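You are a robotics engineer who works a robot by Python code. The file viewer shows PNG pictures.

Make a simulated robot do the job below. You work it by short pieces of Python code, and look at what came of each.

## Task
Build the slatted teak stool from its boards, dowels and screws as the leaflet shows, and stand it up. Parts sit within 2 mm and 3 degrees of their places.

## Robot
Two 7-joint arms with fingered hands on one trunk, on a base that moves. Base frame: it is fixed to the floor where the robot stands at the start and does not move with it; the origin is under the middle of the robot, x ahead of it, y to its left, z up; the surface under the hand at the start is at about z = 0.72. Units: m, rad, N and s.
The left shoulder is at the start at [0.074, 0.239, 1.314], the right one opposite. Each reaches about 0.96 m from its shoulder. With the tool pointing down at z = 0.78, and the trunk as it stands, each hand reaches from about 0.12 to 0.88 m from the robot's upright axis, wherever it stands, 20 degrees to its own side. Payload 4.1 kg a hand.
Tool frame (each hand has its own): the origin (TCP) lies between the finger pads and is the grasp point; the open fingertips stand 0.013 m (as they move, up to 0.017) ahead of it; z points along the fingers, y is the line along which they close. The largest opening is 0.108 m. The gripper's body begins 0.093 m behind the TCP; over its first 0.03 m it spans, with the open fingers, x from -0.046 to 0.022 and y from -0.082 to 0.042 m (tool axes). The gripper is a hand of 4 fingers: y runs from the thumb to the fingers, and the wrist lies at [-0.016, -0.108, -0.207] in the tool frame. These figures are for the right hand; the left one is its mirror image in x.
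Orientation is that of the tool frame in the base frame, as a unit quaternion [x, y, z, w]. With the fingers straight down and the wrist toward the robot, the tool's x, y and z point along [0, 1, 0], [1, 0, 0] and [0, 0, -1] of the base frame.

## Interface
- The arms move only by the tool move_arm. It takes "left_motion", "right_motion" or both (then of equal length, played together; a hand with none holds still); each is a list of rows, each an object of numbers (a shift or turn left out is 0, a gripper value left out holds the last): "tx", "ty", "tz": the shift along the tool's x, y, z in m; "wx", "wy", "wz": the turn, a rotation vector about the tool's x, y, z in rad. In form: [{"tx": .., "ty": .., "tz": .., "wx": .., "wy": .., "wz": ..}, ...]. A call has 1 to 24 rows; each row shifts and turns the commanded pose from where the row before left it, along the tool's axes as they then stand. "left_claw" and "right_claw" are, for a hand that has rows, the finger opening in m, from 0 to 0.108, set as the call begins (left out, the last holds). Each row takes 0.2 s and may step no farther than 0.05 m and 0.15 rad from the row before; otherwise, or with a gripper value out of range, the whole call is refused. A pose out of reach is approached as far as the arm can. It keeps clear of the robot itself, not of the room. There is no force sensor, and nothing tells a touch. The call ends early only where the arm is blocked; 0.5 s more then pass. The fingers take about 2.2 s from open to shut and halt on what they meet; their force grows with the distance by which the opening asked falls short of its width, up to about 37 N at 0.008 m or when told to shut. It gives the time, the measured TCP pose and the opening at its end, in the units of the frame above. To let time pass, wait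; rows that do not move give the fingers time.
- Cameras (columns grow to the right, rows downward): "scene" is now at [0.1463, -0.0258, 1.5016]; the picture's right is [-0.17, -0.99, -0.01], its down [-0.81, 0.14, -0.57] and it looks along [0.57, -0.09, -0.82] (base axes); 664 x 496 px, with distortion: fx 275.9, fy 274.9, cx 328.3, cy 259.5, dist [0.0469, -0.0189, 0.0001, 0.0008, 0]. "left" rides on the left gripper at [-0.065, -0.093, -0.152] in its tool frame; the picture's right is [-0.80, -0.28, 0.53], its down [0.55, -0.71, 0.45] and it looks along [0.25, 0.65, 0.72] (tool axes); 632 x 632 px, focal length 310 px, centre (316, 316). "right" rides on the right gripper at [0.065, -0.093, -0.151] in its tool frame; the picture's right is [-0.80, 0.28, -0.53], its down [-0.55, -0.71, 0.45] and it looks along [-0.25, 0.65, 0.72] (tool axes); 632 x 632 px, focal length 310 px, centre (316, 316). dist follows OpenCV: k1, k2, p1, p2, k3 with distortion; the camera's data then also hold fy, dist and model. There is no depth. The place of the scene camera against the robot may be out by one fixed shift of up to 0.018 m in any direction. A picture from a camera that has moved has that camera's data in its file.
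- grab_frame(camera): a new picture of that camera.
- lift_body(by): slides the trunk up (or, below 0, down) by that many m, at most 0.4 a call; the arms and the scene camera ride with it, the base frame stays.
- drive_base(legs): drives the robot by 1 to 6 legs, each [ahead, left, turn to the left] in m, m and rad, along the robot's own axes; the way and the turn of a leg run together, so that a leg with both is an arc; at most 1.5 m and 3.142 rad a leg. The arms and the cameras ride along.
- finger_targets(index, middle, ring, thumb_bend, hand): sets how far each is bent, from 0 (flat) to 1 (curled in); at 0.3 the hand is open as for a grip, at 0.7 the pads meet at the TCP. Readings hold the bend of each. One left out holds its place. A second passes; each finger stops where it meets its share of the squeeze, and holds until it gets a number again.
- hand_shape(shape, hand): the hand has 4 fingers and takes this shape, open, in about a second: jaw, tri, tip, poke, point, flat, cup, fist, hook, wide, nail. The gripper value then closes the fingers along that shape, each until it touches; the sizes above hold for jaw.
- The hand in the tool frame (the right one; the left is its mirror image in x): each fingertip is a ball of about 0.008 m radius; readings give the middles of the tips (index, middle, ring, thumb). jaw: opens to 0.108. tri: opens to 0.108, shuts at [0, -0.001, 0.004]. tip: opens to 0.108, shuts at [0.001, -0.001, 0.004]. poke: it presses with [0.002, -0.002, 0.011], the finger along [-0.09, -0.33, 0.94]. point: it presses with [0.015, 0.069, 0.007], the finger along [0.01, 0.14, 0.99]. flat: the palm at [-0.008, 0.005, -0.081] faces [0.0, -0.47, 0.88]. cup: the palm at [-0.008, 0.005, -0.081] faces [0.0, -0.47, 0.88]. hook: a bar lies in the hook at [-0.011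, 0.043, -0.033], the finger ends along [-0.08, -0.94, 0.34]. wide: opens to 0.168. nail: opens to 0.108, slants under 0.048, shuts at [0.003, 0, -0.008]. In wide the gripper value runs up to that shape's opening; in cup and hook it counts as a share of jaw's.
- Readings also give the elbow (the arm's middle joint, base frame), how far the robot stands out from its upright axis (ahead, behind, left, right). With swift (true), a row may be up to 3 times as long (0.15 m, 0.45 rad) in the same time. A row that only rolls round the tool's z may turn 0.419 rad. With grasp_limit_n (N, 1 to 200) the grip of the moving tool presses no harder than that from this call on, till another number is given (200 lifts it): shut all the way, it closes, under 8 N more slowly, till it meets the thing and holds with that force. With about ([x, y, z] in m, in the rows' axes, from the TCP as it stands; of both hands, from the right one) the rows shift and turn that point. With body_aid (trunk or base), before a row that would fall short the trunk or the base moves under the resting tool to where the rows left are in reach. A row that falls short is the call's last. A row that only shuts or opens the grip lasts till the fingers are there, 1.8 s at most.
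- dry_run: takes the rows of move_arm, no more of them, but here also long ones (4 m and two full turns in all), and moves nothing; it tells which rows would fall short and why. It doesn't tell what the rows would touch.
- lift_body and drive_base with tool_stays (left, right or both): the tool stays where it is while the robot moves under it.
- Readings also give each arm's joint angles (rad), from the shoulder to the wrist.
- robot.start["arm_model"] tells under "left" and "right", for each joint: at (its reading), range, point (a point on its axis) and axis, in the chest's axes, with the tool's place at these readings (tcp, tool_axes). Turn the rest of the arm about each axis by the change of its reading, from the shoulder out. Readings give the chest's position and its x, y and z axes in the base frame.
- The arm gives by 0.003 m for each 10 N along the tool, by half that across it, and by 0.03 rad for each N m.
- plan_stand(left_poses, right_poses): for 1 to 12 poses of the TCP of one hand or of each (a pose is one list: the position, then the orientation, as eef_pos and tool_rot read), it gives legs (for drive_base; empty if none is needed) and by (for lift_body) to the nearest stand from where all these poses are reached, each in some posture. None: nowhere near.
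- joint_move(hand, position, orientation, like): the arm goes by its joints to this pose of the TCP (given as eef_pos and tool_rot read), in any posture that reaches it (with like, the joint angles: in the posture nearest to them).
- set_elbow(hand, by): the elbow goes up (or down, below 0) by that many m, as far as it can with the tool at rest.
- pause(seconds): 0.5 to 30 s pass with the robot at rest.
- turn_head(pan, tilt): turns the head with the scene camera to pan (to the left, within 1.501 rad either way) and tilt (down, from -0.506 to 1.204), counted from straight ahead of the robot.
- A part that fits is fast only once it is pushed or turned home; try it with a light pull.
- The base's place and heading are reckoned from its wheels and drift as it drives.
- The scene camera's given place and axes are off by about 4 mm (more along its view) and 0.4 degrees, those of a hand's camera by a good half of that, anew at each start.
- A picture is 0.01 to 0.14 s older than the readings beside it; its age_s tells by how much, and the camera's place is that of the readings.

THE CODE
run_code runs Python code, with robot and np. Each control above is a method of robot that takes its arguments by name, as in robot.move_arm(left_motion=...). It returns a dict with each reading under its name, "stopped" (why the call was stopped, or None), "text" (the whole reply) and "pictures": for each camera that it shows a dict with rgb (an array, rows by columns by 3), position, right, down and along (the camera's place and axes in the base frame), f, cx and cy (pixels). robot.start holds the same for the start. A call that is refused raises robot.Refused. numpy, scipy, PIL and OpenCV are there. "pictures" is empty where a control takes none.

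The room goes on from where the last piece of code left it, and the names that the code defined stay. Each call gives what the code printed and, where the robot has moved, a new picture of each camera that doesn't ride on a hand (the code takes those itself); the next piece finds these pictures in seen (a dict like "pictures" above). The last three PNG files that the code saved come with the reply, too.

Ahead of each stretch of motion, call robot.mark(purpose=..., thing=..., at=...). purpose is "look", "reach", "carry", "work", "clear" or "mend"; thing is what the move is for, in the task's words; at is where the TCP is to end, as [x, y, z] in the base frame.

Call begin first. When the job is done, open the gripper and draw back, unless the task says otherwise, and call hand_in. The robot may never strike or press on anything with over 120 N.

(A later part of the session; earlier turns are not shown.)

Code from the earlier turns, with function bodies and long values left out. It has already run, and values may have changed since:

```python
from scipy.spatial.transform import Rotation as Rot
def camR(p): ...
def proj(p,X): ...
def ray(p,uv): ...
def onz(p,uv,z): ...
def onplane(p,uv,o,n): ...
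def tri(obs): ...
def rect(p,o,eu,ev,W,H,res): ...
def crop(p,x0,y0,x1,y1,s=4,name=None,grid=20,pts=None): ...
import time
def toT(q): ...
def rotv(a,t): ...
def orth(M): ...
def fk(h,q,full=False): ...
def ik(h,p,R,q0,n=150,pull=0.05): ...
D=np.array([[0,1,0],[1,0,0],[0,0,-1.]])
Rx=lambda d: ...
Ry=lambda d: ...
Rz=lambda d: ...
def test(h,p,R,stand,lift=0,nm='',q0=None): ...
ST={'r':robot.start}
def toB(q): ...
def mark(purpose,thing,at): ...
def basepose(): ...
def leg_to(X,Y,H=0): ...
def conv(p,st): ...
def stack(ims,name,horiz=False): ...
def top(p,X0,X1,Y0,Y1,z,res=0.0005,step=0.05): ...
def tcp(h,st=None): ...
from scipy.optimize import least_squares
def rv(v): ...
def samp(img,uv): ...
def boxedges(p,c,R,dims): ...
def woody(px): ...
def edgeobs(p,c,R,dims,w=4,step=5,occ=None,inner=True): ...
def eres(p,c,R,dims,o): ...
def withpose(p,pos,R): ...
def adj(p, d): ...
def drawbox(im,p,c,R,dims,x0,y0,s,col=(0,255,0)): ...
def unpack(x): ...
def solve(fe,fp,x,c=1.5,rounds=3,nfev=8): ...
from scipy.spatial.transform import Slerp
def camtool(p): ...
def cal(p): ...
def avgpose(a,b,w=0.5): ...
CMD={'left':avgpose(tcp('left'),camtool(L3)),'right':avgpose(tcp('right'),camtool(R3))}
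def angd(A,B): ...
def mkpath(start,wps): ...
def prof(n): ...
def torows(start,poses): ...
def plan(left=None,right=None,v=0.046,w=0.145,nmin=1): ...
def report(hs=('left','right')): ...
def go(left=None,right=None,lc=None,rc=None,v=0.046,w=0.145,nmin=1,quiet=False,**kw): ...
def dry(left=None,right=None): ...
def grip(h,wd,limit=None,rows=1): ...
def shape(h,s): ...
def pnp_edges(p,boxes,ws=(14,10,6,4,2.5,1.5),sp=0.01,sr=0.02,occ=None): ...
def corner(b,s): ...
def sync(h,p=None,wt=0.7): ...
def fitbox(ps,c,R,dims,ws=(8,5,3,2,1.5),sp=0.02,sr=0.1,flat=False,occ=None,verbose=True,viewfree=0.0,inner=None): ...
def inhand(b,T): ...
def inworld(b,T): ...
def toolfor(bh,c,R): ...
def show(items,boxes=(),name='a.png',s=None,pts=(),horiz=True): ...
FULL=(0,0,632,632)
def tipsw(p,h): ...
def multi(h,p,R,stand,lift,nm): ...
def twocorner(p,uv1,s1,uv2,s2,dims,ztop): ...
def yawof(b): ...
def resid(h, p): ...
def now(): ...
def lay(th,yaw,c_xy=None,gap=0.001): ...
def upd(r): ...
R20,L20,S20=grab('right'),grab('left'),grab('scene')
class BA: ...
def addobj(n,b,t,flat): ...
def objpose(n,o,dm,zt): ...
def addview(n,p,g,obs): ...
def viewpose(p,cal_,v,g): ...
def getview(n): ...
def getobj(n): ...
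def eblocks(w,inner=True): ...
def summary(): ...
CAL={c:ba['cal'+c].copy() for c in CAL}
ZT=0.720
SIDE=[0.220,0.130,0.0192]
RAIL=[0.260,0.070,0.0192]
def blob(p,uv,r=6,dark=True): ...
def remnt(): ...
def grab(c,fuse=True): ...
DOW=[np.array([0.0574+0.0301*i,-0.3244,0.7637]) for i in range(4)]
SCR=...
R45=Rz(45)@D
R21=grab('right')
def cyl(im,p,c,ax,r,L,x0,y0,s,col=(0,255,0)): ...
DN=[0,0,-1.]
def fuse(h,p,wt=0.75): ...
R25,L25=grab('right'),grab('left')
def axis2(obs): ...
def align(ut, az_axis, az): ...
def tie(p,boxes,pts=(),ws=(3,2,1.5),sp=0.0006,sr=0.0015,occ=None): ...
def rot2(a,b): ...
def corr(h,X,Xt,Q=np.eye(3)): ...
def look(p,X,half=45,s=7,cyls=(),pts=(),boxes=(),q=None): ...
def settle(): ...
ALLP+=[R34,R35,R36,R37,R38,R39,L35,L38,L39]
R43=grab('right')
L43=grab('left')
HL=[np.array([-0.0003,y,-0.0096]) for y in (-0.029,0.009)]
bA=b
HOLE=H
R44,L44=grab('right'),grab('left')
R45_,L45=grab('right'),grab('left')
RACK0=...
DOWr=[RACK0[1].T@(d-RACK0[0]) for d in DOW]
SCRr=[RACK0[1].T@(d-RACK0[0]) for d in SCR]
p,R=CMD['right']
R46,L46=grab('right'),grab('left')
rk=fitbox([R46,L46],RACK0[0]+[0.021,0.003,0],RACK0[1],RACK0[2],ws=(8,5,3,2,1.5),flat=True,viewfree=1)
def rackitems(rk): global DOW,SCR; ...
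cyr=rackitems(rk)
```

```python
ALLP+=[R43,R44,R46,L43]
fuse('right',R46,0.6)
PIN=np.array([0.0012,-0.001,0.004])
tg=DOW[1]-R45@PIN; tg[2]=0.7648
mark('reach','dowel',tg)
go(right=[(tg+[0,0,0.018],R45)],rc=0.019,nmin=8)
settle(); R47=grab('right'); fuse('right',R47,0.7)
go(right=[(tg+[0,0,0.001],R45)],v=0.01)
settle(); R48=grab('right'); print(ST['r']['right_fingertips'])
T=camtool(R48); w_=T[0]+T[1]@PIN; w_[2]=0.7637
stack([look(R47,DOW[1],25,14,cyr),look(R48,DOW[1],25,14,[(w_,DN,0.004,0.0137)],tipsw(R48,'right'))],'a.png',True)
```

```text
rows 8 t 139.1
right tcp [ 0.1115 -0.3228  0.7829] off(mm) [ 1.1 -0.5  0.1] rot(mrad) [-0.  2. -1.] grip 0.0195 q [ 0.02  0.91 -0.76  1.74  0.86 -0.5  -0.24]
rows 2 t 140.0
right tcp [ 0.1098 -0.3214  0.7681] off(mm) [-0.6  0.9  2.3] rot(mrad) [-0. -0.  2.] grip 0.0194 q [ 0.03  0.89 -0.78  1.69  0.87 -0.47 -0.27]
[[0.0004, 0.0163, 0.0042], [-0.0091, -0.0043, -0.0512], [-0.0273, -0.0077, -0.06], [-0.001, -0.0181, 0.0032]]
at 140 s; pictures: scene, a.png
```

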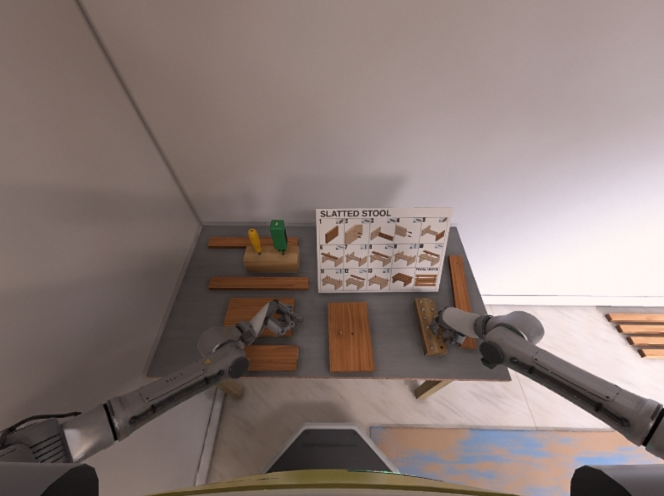

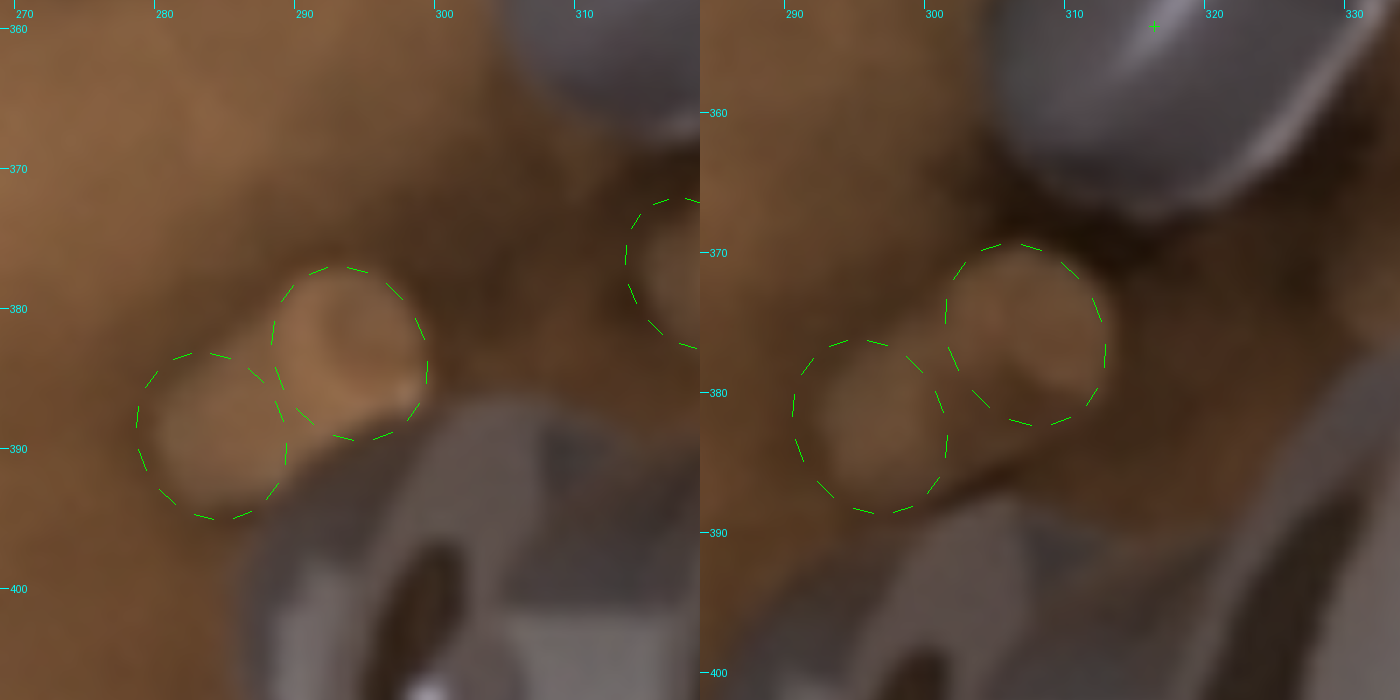

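```python
T=camtool(R48); print(T[0], T[1].T@(onz(cal(R48),(309.3,374.8),0.765)-T[0]))
for d in DOW: d[2]=0.765
p,R=CMD['right']
go(right=[(p+R@np.array([-0.0004,0,0])+[0,0,0.7652-T[0][2]],R)])
r=grip('right',0.0,limit=2.5,rows=2); print(r['t'])
for i in range(3):
    if ST['r']['right_grip_width']>0.0095: r=grip('right',0.0,rows=2); print(r['t'])
report(['right'])
p,R=CMD['right']; T0=tcp('right')
mark('carry','dowel',HOLE[1]+[0,0,0.02])
go(right=[(p+[0,0,0.028],R)],v=0.01); print(ST['r']['right_fingertips'])
R49,L49=grab('right'),grab('left')
tiph=np.array([0.0012,-0.001,0.030]); T=camtool(R49); tw=T[0]+T[1]@tiph
stack([look(R49,tw,25,12,[(tw,[0,0,1.],0.004,0.03)]),look(L49,tw+[0,0,0.01],25,12,[(tw,[0,0,1.],0.004,0.03)])],'a.png',True)
```

```text
[ 0.1095 -0.3215  0.7677] [ 0.0007 -0.0004  0.0027]
rows 1 t 140.5
right tcp [ 0.1101 -0.3228  0.765 ] off(mm) [-0.6 -0.2  1.7] rot(mrad) [-0. -0. -1.] grip 0.0194 q [ 0.04  0.89 -0.79  1.68  0.88 -0.46 -0.28]
right grip 0.0036 bend [0.67, 0.95, 0.97, 0.69] tips [[0.0006, 0.01, 0.0054], [-0.0088, -0.0034, -0.0554], [-0.0267, -0.0071, -0.064], [0.0007, -0.0096, 0.0029]]
141.9
right tcp [ 0.11   -0.3227  0.7652] off(mm) [-0.6 -0.1  1.9] rot(mrad) [-0.  2. -1.] grip 0.0036 q [ 0.04  0.89 -0.79  1.68  0.88 -0.46 -0.28]
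rows 3 t 143.1
right tcp [ 0.1097 -0.3228  0.792 ] off(mm) [-1.  -0.3  0.7] rot(mrad) [-2. -0. -1.] grip 0.0041 q [ 0.02  0.93 -0.76  1.76  0.85 -0.51 -0.23]
[[0.0006, 0.01, 0.0054], [-0.0086, -0.0033, -0.0562], [-0.0274, -0.0067, -0.0655], [0.0007, -0.0096, 0.0029]]
at 143 s; pictures: scene, a.png
```

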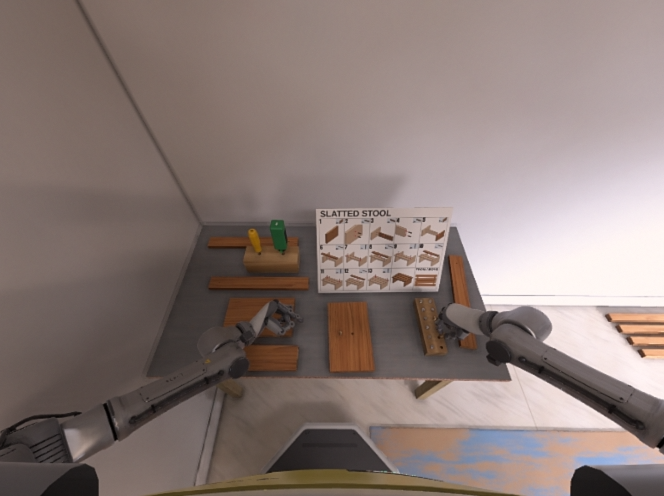

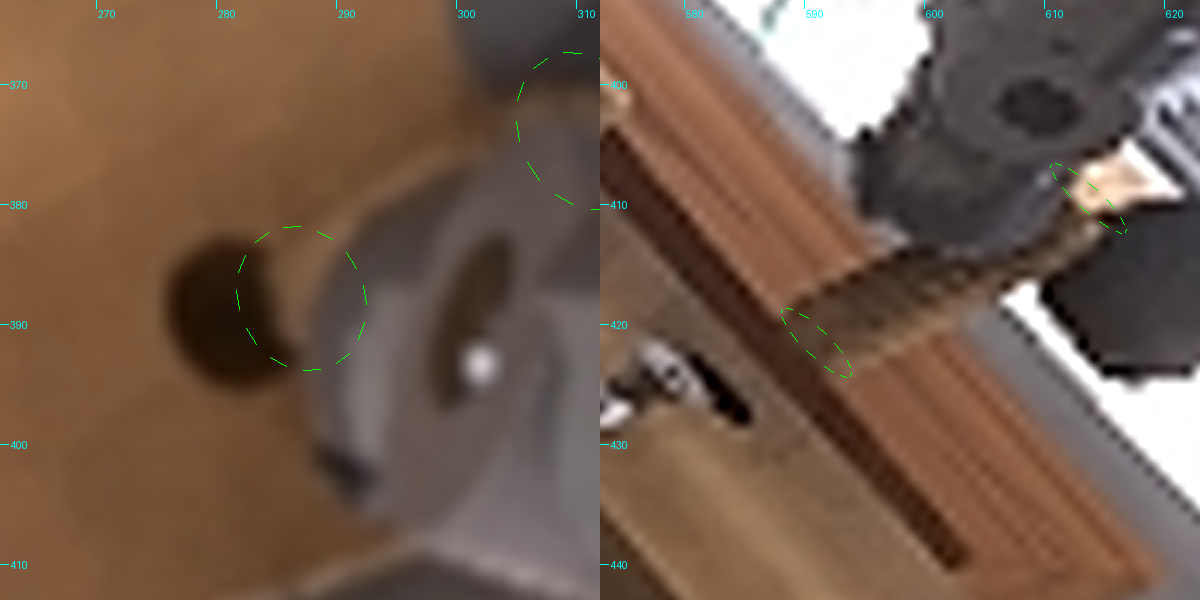

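```python
fuse('right',R49,0.5)
tiph=np.array([0.001,0.0,0.030])
tp=HOLE[1]+[0,0,0.005]-R45@tiph
p,R=CMD['right']
go(right=[(p+[0.001,0.015,0.010],R45),(tp+[-0.002,-0.05,0.02],R45),(tp,R45)]); print(ST['r']['right_fingertips'])
time.sleep(0.15); R50,L50=grab('right'),grab('left')
T=camtool(R50); tw=T[0]+T[1]@tiph; print(tw-HOLE[1])
cy=[(tw,[0,0,1.],0.004,0.03),(HOLE[1],DN,0.004,0)]
stack([look(R50,tw,22,15,cy),look(L50,tw+[0,0,0.006],22,15,cy)],'a.png',True)
```

```text
rows 8 t 145.3
right tcp [ 0.123  -0.0591  0.778 ] off(mm) [-1.2  0.6  3.3] rot(mrad) [-2. -0. -1.] grip 0.0041 q [ 0.06  0.36 -0.83  1.68  0.24 -0.82  0.07]
[[0.0006, 0.01, 0.0054], [-0.0086, -0.0033, -0.0562], [-0.0274, -0.0067, -0.0655], [0.0007, -0.0096, 0.0029]]
[-0.0013  0.0003  0.0075]
at 145 s; pictures: scene, a.png
```

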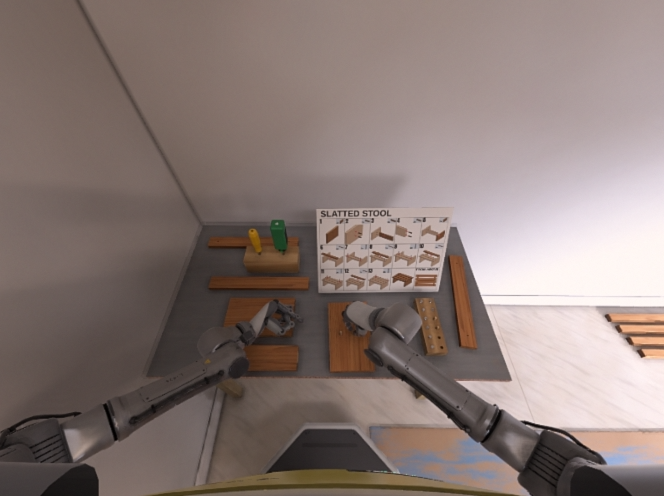

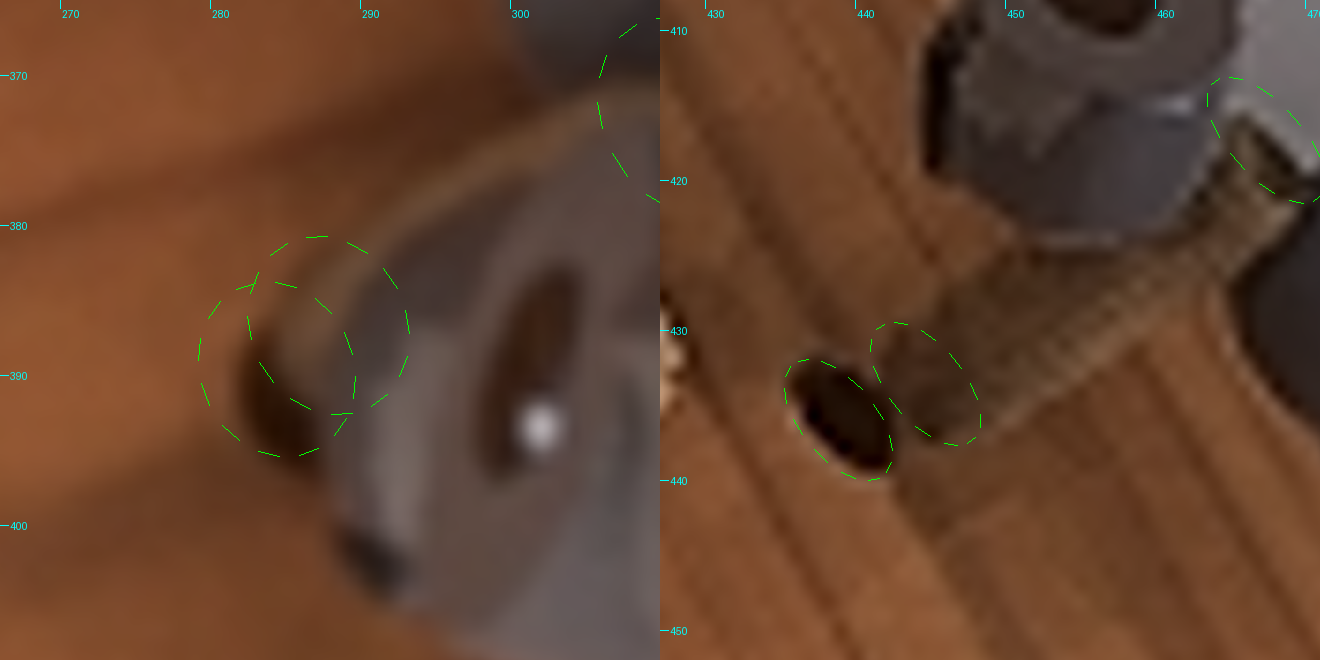

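```python
def rel(obs,H,h0,sh=0.001):
    # obs: (picture, tip pixel, hole pixel, sigma); gives tip minus hole
    def f(d): return np.concatenate([((proj(cal(p),H+d)-proj(cal(p),H))-(np.array(a)-np.array(b)))/s for p,a,b,s in obs]+[[(d[2]-h0)/sh]])
    s=least_squares(f,np.array([0,0,h0]),x_scale=0.001); print('tip-hole mm',np.round(s.x*1e3,2),'res',np.round(s.fun,1)); return s.x
d=rel([(R50,(288.2,386.9),(287.0,390.3),0.7),(L50,(445.0,434.1),(439.1,435.6),0.5)],HOLE[1],0.0075)
p,R=CMD['right']
mark('work','dowel',p-d+[0,0,-0.011])
go(right=[(p-d+[0,0,0.002],R)],v=0.004)
time.sleep(0.15); R51,L51=grab('right'),grab('left')
cy=[(HOLE[1]+[0,0,0.002],[0,0,1.],0.004,0.03),(HOLE[1],DN,0.004,0)]
stack([look(R51,HOLE[1],22,15,cy),look(L51,HOLE[1]+[0,0,0.008],22,15,cy)],'a.png',True)
```

```text
tip-hole mm [-2.39  0.99  7.42] res [ 0.7 -0.2 -0.   0.6 -0.1]
rows 2 t 147.0
right tcp [ 0.1259 -0.0595  0.7697] off(mm) [-0.6  1.2  0.5] rot(mrad) [6. 1. 1.] grip 0.0041 q [ 0.07  0.36 -0.83  1.66  0.26 -0.79  0.06]
at 147 s; pictures: scene, a.png
```

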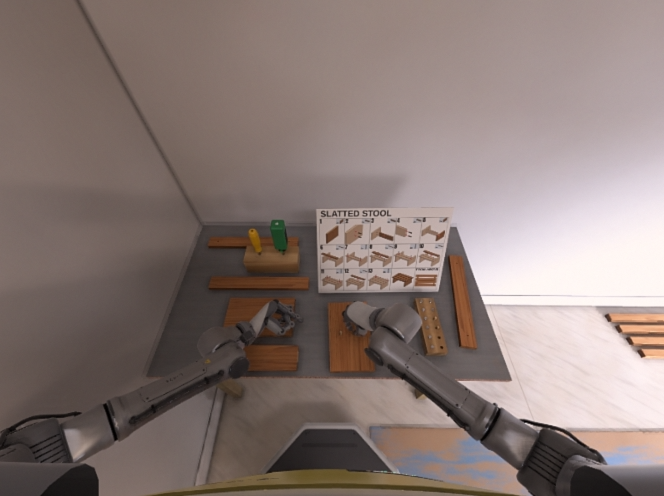

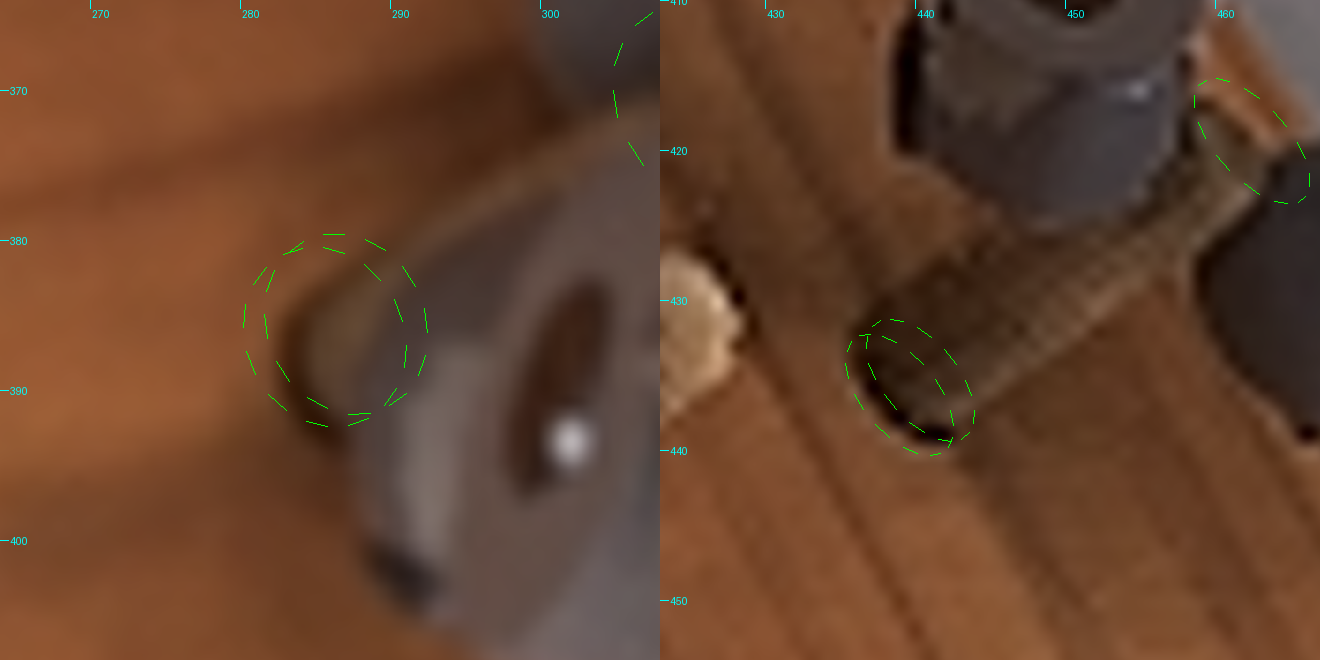

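```python
p,R=CMD['right']
go(right=[(p+[0,0,-0.0055],R)],v=0.003)
L52=grab('left')
r=grip('right',0.0,limit=20,rows=2)
p,R=CMD['right']
go(right=[(p+[0,0,-0.013],R)],v=0.004); print(ST['r']['right_fingertips'])
time.sleep(0.15); R53,L53=grab('right'),grab('left')
cy=[(HOLE[1]+[0,0,-0.011],[0,0,1.],0.004,0.03),(HOLE[1],DN,0.004,0)]
stack([look(L52,HOLE[1]+[0,0,0.008],22,12,cy),look(L53,HOLE[1]+[0,0,0.008],22,12,cy),look(R53,HOLE[1],25,10,cy)],'a.png',True)
```

```text
rows 2 t 147.7
right tcp [ 0.1266 -0.0591  0.7662] off(mm) [0.1 1.5 2.5] rot(mrad) [6. 1. 2.] grip 0.0039 q [ 0.07  0.35 -0.83  1.64  0.26 -0.78  0.06]
right grip 0.003 bend [0.69, 0.99, 1.0, 0.69] tips [[0.001, 0.0076, 0.0034], [-0.0085, -0.004, -0.061], [-0.0266, -0.0044, -0.0686], [0.0012, -0.009, 0.0028]]
rows 5 t 150.1
right tcp [ 0.1263 -0.0589  0.7562] off(mm) [-0.3  1.8  5.5] rot(mrad) [10. -3.  2.] grip 0.0032 q [ 0.08  0.34 -0.83  1.6   0.26 -0.75  0.05]
[[0.0006, 0.0071, 0.0038], [-0.0087, -0.0028, -0.063], [-0.0272, -0.0048, -0.071], [0.0009, -0.0104, 0.0027]]
at 150 s; pictures: scene, a.png
```

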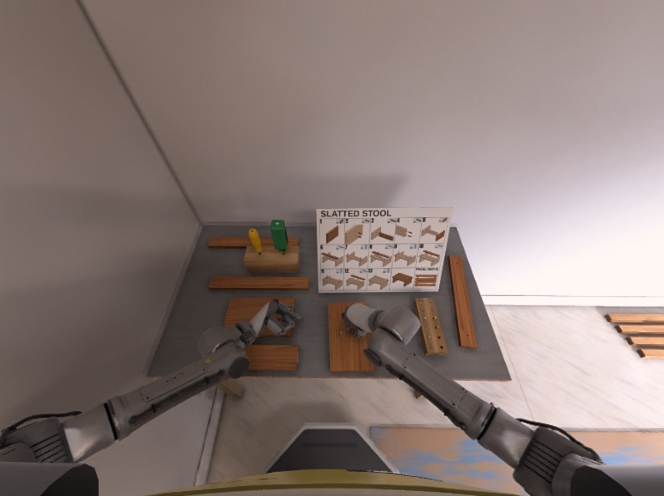

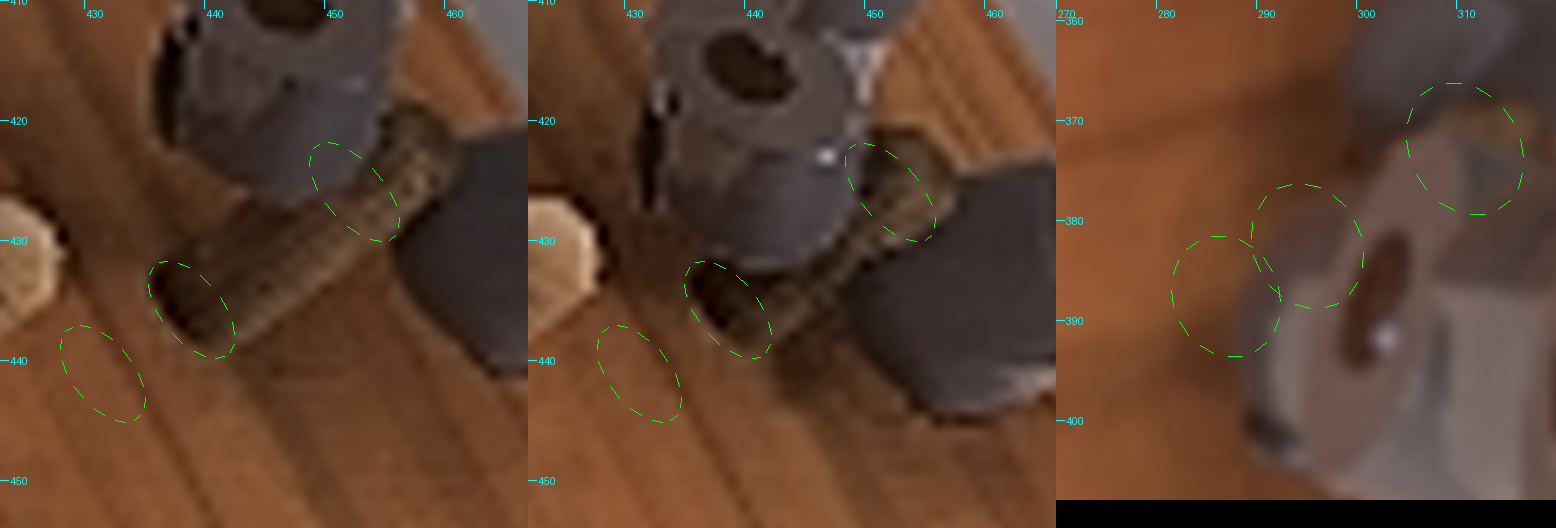

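```python
ALLP+=[R47,R48,R49,R50,R51]
T=camtool(R53); CMD['right']=(CMD['right'][0]+[-0.0003,0.001,0.0008],CMD['right'][1])
p,R=CMD['right']
mark('work','dowel',HOLE[1]+[0,0,0.03])
go(right=[(p+[0,0,0.005],R)],rc=0.016,grasp_limit_n=200,nmin=2,quiet=True)
VP=np.array([0.001,-0.0012,0.0125])
def pressat(H,h): return (H+[0,0,h]-R45@VP,R45)
go(right=[pressat(HOLE[1],0.028)],v=0.012,quiet=True)
grip('right',0.0)
time.sleep(0.15); R54,L54=grab('right'),grab('left'); fuse('right',R54,0.7)
b=fitbox([L54,R54],*bA,ws=(4,2,1.5),flat=True,viewfree=1); print(b[0],yawof(b))
cy=[(h+[0,0,-0.011],[0,0,1.],0.004,0.03) for h in HOLE]+[(h,DN,0.004,0) for h in HOLE]
stack([look(L54,HOLE[1]+[0,0.015,0.012],35,10,cy),look(R54,HOLE[1]+[0,0.015,0.012],50,7,cy)],'a.png',True)
```

```text
right grip 0.0 bend [0.7, 0.94, 0.96, 0.7] tips [[0.0021, 0.0015, 0.003], [-0.0099, -0.0042, -0.0527], [-0.0269, -0.0071, -0.0625], [-0.0001, -0.0088, 0.0034]]
fit shift mm [ 0.3 -0.4  0.2] turn deg [ 0.01 -0.03  0.04] n [196, 186] med [0.15, 0.06] sd [0.41 0.41 0.35] [0.08 0.07 0.06]
[ 0.1237 -0.0503  0.7303] 1.7083739174962542
at 155 s; pictures: scene, a.png
```

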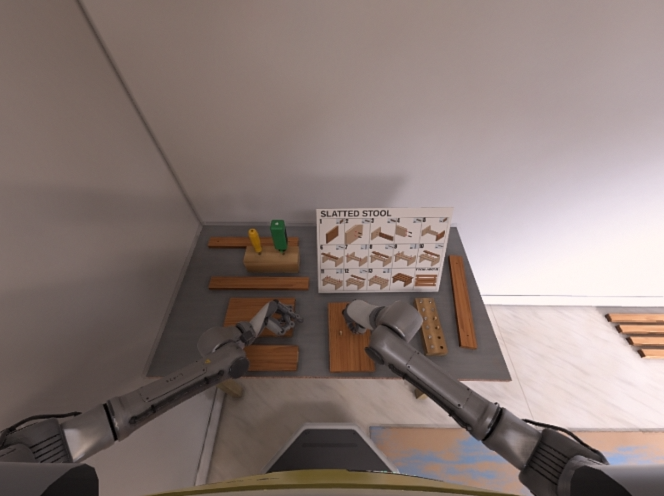

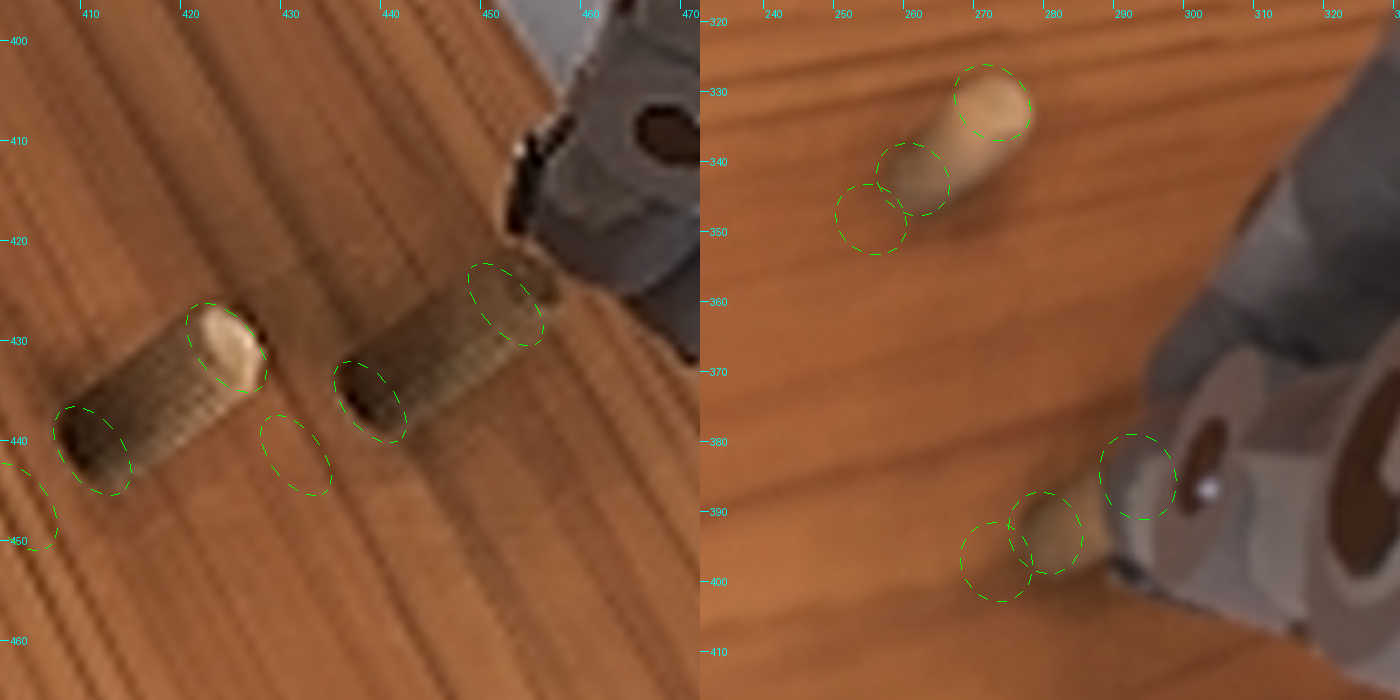

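```python
bA=(np.r_[b[0][:2],ZT+0.0096],Rz(yawof(b))@Rx(180),SIDE); HOLE=[bA[0]+bA[1]@h for h in HL]
VP=np.array([0.001,-0.0034,0.0125])
mark('work','dowel',pressat(HOLE[1],0.019)[0])
go(right=[pressat(HOLE[1],0.023),pressat(HOLE[1],0.008)],v=0.005); print(ST['r']['right_fingertips'])
time.sleep(0.15); R55,L55=grab('right'),grab('left')
T=camtool(R55); print(T[0]+T[1]@VP-HOLE[1])
stack([look(L55,HOLE[1]+[0,0.015,0.012],35,10,cy),look(R55,HOLE[1]+[0,0.015,0.012],50,7,cy)],'a.png',True)
```

```text
rows 6 t 156.3
right tcp [ 0.1298 -0.0569  0.7696] off(mm) [3.  0.7 9.9] rot(mrad) [-1. -6.  2.] grip 0.0 q [ 0.08  0.35 -0.83  1.64  0.25 -0.78  0.06]
[[0.0031, 0.0054, 0.0056], [-0.01, -0.003, -0.0592], [-0.0274, -0.0065, -0.0671], [0.002, -0.0052, 0.003]]
[0.0024 0.     0.0171]
at 156 s; pictures: scene, a.png
```

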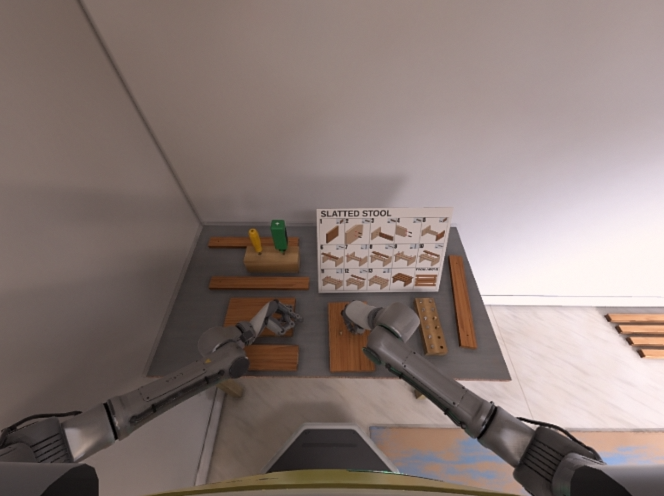

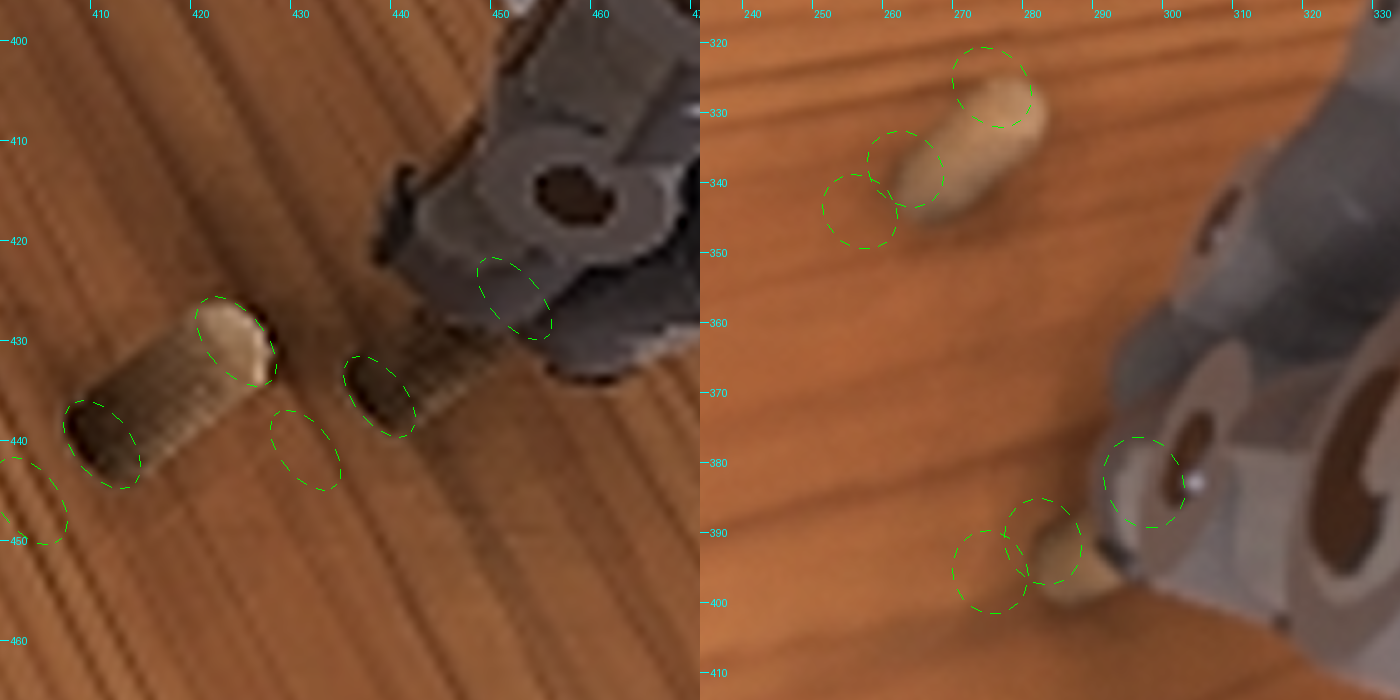

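```python
VP=np.array([0.0015,-0.001,0.0125])
mark('work','dowel',pressat(HOLE[0],0.019)[0])
go(right=[pressat(HOLE[1],0.027),pressat((HOLE[0]+HOLE[1])/2,0.031),pressat(HOLE[0],0.027)],v=0.015); print(ST['r']['right_fingertips'])
time.sleep(0.3); R56,L56=grab('right'),grab('left')
l56=tie(L56,[bA]); r56=tie(R56,[bA])
stack([look(L56,HOLE[1]+[0,0.015,0.012],35,10,cy,q=l56),look(R56,HOLE[1]+[0,0.015,0.012],50,7,cy,q=r56)],'a.png',True)
```

```text
rows 6 t 158.2
right tcp [ 0.1248 -0.0236  0.7805] off(mm) [ 0.5 -1.9  1.8] rot(mrad) [-2. -0.  2.] grip 0.0 q [ 0.08  0.28 -0.85  1.65  0.18 -0.84  0.1 ]
[[0.0016, 0.0041, 0.0037], [-0.0096, -0.0034, -0.0523], [-0.027, -0.0081, -0.061], [0.0, -0.0075, 0.0039]]
left tie [-0.2  0.3  0.6  0.   0.1 -0.2] 187 0.17 []
right tie [-1.3 -0.3  1.   0.1  0.3  1.9] 159 0.07 []
at 158 s; pictures: scene, a.png
```

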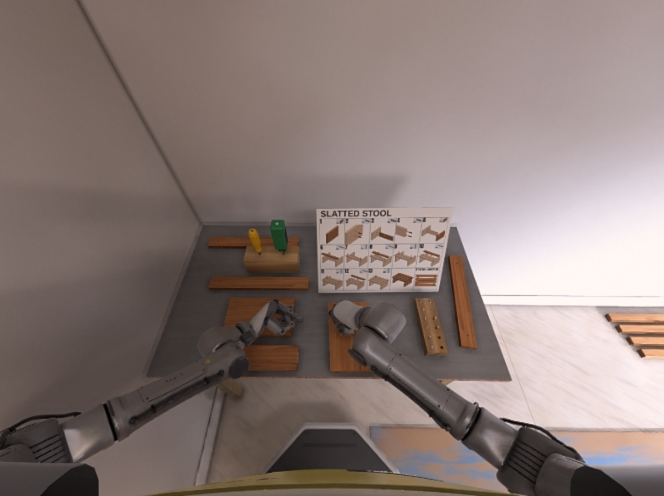

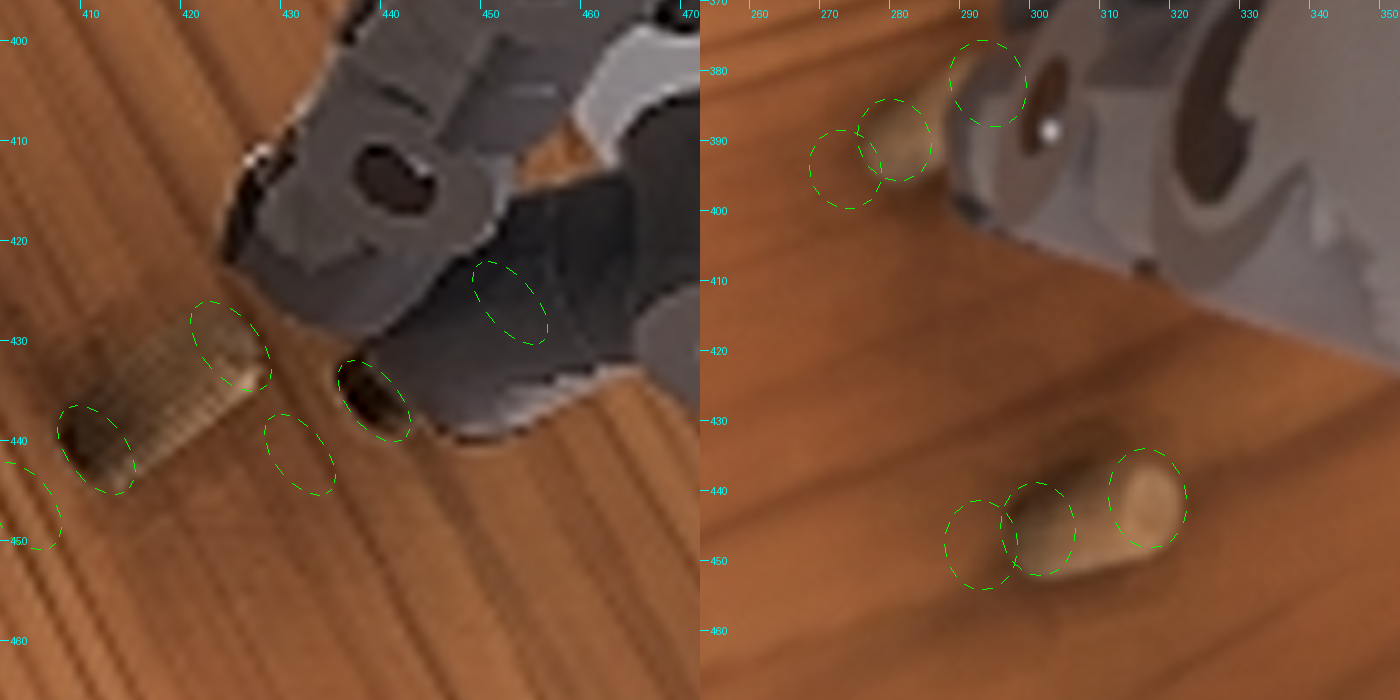

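```python
ALLP+=[R54,R56]
T=camtool(adj(withpose(R56,r56['position'],camR(r56)),-CAL['right'])); CMD['right']=avgpose(CMD['right'],T,0.8)
go(right=[pressat(HOLE[0],0.021),pressat(HOLE[0],0.009)],v=0.006); print(ST['r']['right_fingertips'])
shape('left','jaw'); fuse('left',L56,0.6)
rl=getobj('rail'); Rrl=Rz(yawof(rl)-90)@D
gl=np.r_[rl[0][:2],0.7378]-Rrl@np.array([0.008,0,0])
RW=Rz(25)@Rx(55)@D
mark('reach','rail',gl)
go(right=[pressat(HOLE[0],0.035),((0.135,-0.10,0.83),Rz(38)@Rx(20)@D),((0.17,-0.19,0.87),RW)],left=[((0.10,0.17,0.81),Rx(-28)@D),(gl+[0,0,0.04],Rrl)],lc=0.088)
settle(); R57,L57=grab('right'),grab('left')
b=fitbox([L57],rl[0],rl[1],RAIL,ws=(4,2,1.5),flat=True,viewfree=1); print(b[0],yawof(b)); print([b[1].T@(x-b[0]) for x in tipsw(L57,'left')])
r57=tie(R57,[bA,rl])
stack([look(L57,b[0],230,1.5,boxes=[b]),look(R57,HOLE[1]+[0,0.015,0.012],45,7.6,cy,q=r57)],'a.png',True)
r25=tie(R25,[rl,getobj('B')])
for uv in ((59.5,228.5),(132,232.8)):
    c,ar=blob(R25,uv,14); X=onplane(r25,c,rl[0]-rl[1][:,0]*0.13,rl[1][:,0]); print(c,rl[1].T@(X-rl[0]))
```

```text
rows 3 t 159.3
right tcp [ 0.1258 -0.0209  0.7667] off(mm) [1.5 0.8 6. ] rot(mrad) [ 2. -2.  2.] grip 0.0 q [ 0.08  0.27 -0.85  1.6   0.18 -0.8   0.09]
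[[0.0011, 0.003, 0.005], [-0.0106, -0.0031, -0.0576], [-0.0268, -0.0073, -0.066], [0.0004, -0.0077, 0.0039]]
left jaw 0.1009 [[-0.008, 0.0582, 0.0046], [0.0113, 0.055, 0.0053], [0.0271, 0.0573, 0.0006], [0.0074, -0.0582, 0.0037]]
rows 9 t 162.8
left tcp [0.0541 0.2313 0.779 ] off(mm) [0.5 0.  1.2] rot(mrad) [-0.  6. -2.] grip 0.0894 q [-0.29  0.4  -0.63  1.82 -0.3  -0.84  0.79]
right tcp [ 0.1693 -0.1911  0.8692] off(mm) [-0.7 -1.1 -0.8] rot(mrad) [ 1. -4.  5.] grip 0.0 q [ 0.17  0.63 -0.38  1.46  1.76 -0.98 -0.26]
fit shift mm [-0.  -0.7 -0.6] turn deg [ 0.33 -0.1   0.14] n [219] med [0.14] sd [0.56 0.57 0.43] [0.1  0.11 0.08]
[0.0537 0.2386 0.729 ] 88.9694013808584
[array([-0.0148, -0.0525,  0.0457]), array([ 0.0032, -0.0529,  0.045 ]), array([ 0.0189, -0.054 ,  0.0493]), array([-0.0007,  0.0508,  0.0466])]
right tie [-0.5  0.5  1.3 -1.9 -0.2 -0.2] 197 0.16 []
right tie [-0.8 -0.3  1.2 -1.2 -0.8 -0.2] 305 0.15 []
[ 56.7892 227.8223] [-0.13    0.02    0.0007]
[130.3659 232.8686] [-0.13   -0.0183  0.0004]
at 164 s; pictures: scene, a.png
```

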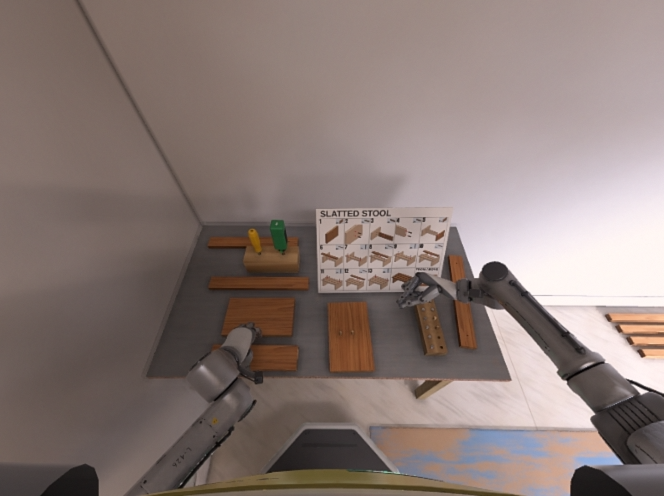

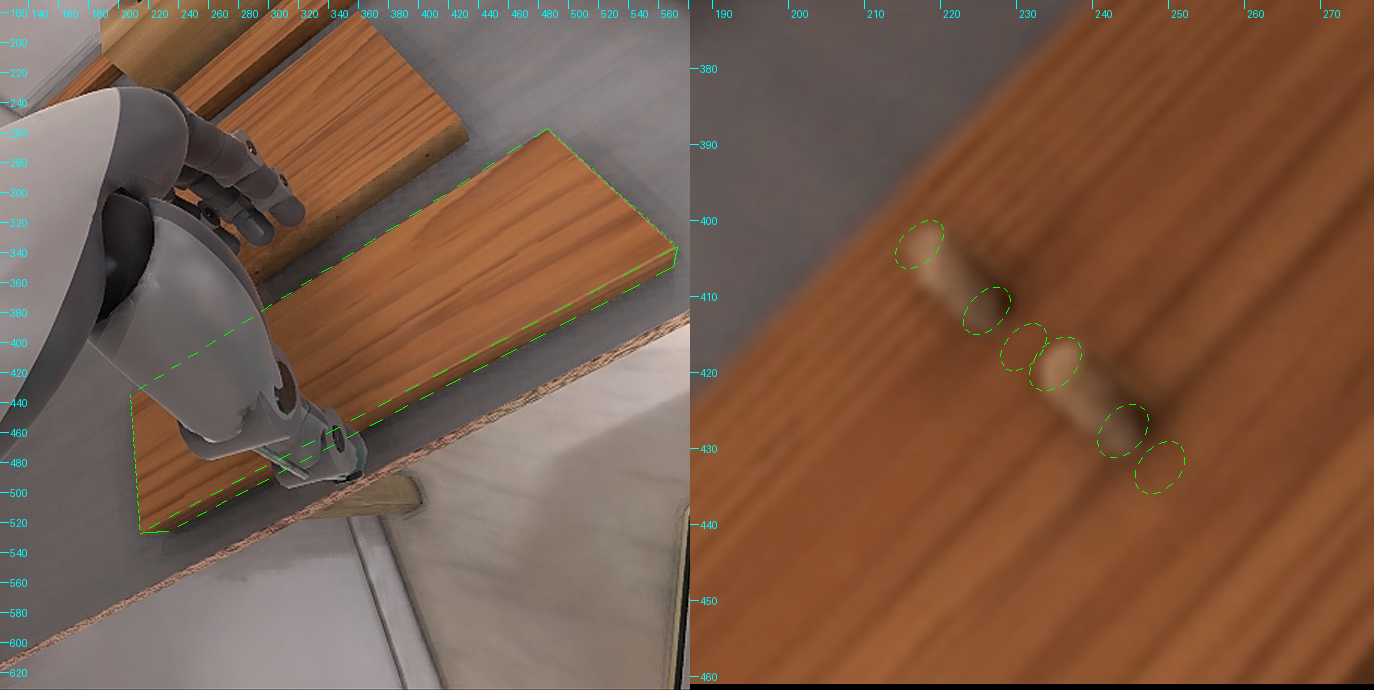

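```python
ALLP+=[R57,L57]
rl=b; fuse('left',L57,0.7); fuse('right',R57,0.6)
go(left=[(CMD['left'][0]+[0.0008,0,-0.0408],CMD['left'][1])],v=0.02)
r=grip('left',0.055,limit=200,rows=4); report(['left'])
time.sleep(0.2); L58=grab('left')
b=fitbox([L58],*rl,ws=(5,3,2,1.5)); print([b[1].T@(x-b[0]) for x in tipsw(L58,'left')])
Rh=inhand(b,camtool(L58))
p,R=CMD['left']
mark('carry','rail',(0.12,-0.04,0.87))
go(left=[(p+[0.004,0,0.03],R)],v=0.012)
time.sleep(0.2); L59=grab('left'); b=fitbox([L59],*inworld(Rh,camtool(L59)),ws=(5,3,2,1.5)); Rh=inhand(b,camtool(L59)); print(Rh,ST['r']['left_fingertips'])
JC=(HOLE[0]+HOLE[1])/2
Rr_=Rz(yawof(bA))@Rz(-90)@Rx(90)@Rz(90); print(Rr_)
fin=toolfor(Rh,JC+[0,0,0.019+0.010+0.13],Rr_)
sl=Slerp([0,1],Rot.from_matrix([CMD['left'][1],fin[1]]))
lw=[((0.07,0.19,0.83),sl(0.2).as_matrix()),((0.10,0.09,0.895),sl(0.55).as_matrix()),(fin[0]+[0,0.015,0.015],sl(0.9).as_matrix()),fin]
for q in plan(lw)[0]['left'][::2]:
    bb=inworld(Rh,q); print(q[0],'low end',bb[0]-bb[1][:,0]*0.13)
dry(lw)
```

```text
rows 3 t 167.5
left tcp [0.0568 0.2311 0.7379] off(mm) [ 2.  -0.4  0.1] rot(mrad) [ 2.  1. -0.] grip 0.0894 q [-0.27  0.35 -0.61  1.66 -0.34 -0.73  0.81]
left grip 0.0634 bend [0.47, 0.47, 0.47, 0.47] tips [[-0.0079, 0.0393, 0.0033], [0.0112, 0.0394, 0.0041], [0.027, 0.0407, -0.0006], [0.0039, -0.0419, 0.0031]]
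left tcp [0.0566 0.231  0.7376] off(mm) [ 1.7 -0.5 -0.2] rot(mrad) [ 2.  1. -0.] grip 0.0634 q [-0.28  0.35 -0.61  1.66 -0.34 -0.72  0.82]
fit shift mm [0.3 0.7 0.8] turn deg [ 0.21 -0.14 -0.24] n [255] med [0.11] sd [0.05 0.1  0.09] [0.07 0.1  0.03]
[array([-0.0158, -0.0417,  0.0045]), array([ 0.0033, -0.0418,  0.0035]), array([ 0.0192, -0.0432,  0.008 ]), array([-0.0039,  0.0395,  0.0054])]
rows 3 t 172.1
left tcp [0.0581 0.2325 0.7668] off(mm) [-0.8  1.  -1. ] rot(mrad) [ 2.  1. -0.] grip 0.0598 q [-0.28  0.38 -0.62  1.77 -0.3  -0.81  0.79]
fit shift mm [-0.6  0.3 -0.5] turn deg [-0.98  0.52 -0.5 ] n [220] med [0.14] sd [0.05 0.09 0.09] [0.07 0.12 0.04]
(array([ 0.0081, -0.003 ,  0.0086]), array([[ 0.9999,  0.0075,  0.0088],
       [ 0.0075, -1.    , -0.0021],
       [ 0.0088,  0.0022, -1.    ]]), [0.26, 0.07, 0.0192]) [[-0.009, 0.0376, 0.0047], [0.0112, 0.0394, 0.0041], [0.0269, 0.0391, 0.0009], [0.0039, -0.0419, 0.0031]]
[[ 0.     -0.0298 -0.9996]
 [-0.      0.9996 -0.0298]
 [ 1.      0.      0.    ]]
[0.0606 0.2246 0.781 ] low end [0.0491 0.1037 0.7676]
[0.0683 0.1962 0.8233] low end [0.0421 0.0824 0.7875]
[0.0791 0.1618 0.8563] low end [0.0436 0.0607 0.7975]
[0.0921 0.1222 0.8837] low end [0.0535 0.0384 0.8036]
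[0.1018 0.0797 0.8965] low end [0.0663 0.0166 0.7981]
[0.1095 0.0284 0.902 ] low end [ 0.0831 -0.0123  0.7898]
[ 0.1143 -0.0179  0.9048] low end [ 0.1025 -0.0364  0.7846]
[ 0.1147 -0.0404  0.8955] low end [ 0.1191 -0.0409  0.7734]
16 every row is in reach
left fingertips at the last pose, as now bent (base frame): [[0.731, 0.019, 0.881], [0.731, 0.018, 0.899], [0.728, 0.023, 0.917], [0.797, 0.064, 0.894]]
at 175 s; pictures: scene
```

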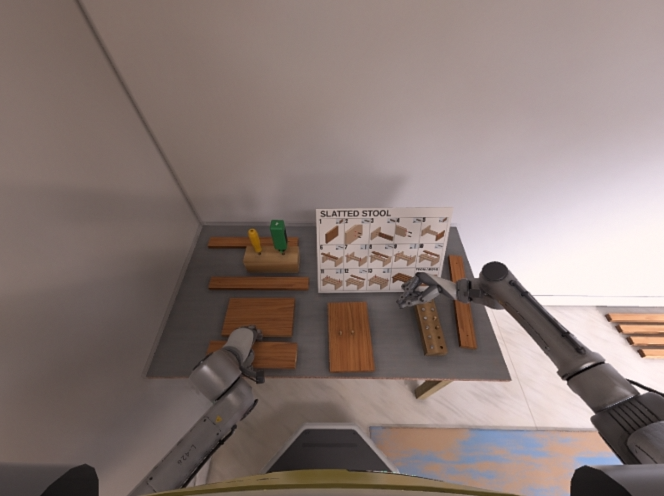

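```python
go(lw,lc=0.045,w=0.135); print(ST['r']['left_fingertips'])
time.sleep(0.25); R60,L60=grab('right'),grab('left')
b=inworld(Rh,camtool(L60))
cy=[(h,[0,0,1.],0.004,0.0192) for h in HOLE]
stack([(lambda im:(drawbox(im,cal(L60),*b,0,0,1.15),drawbox(im,cal(L60),*bA,0,0,1.15),im)[2])(crop(L60,*FULL,1.15,grid=50)),look(R60,JC+[0,0,0.06],100,3.6,cy,boxes=[b])],'a.png',True)
```

```text
rows 17 t 181.2
left tcp [ 0.1145 -0.0444  0.8903] off(mm) [-0.2 -0.8  0.3] rot(mrad) [-2. -1.  1.] grip 0.0529 q [ 0.13  0.32 -1.19  1.31 -2.04 -0.7   0.86]
[[-0.0085, 0.0379, 0.0042], [0.0098, 0.0386, 0.0046], [0.027, 0.0386, 0.0001], [0.0046, -0.041, 0.0026]]
at 183 s; pictures: scene, a.png
```

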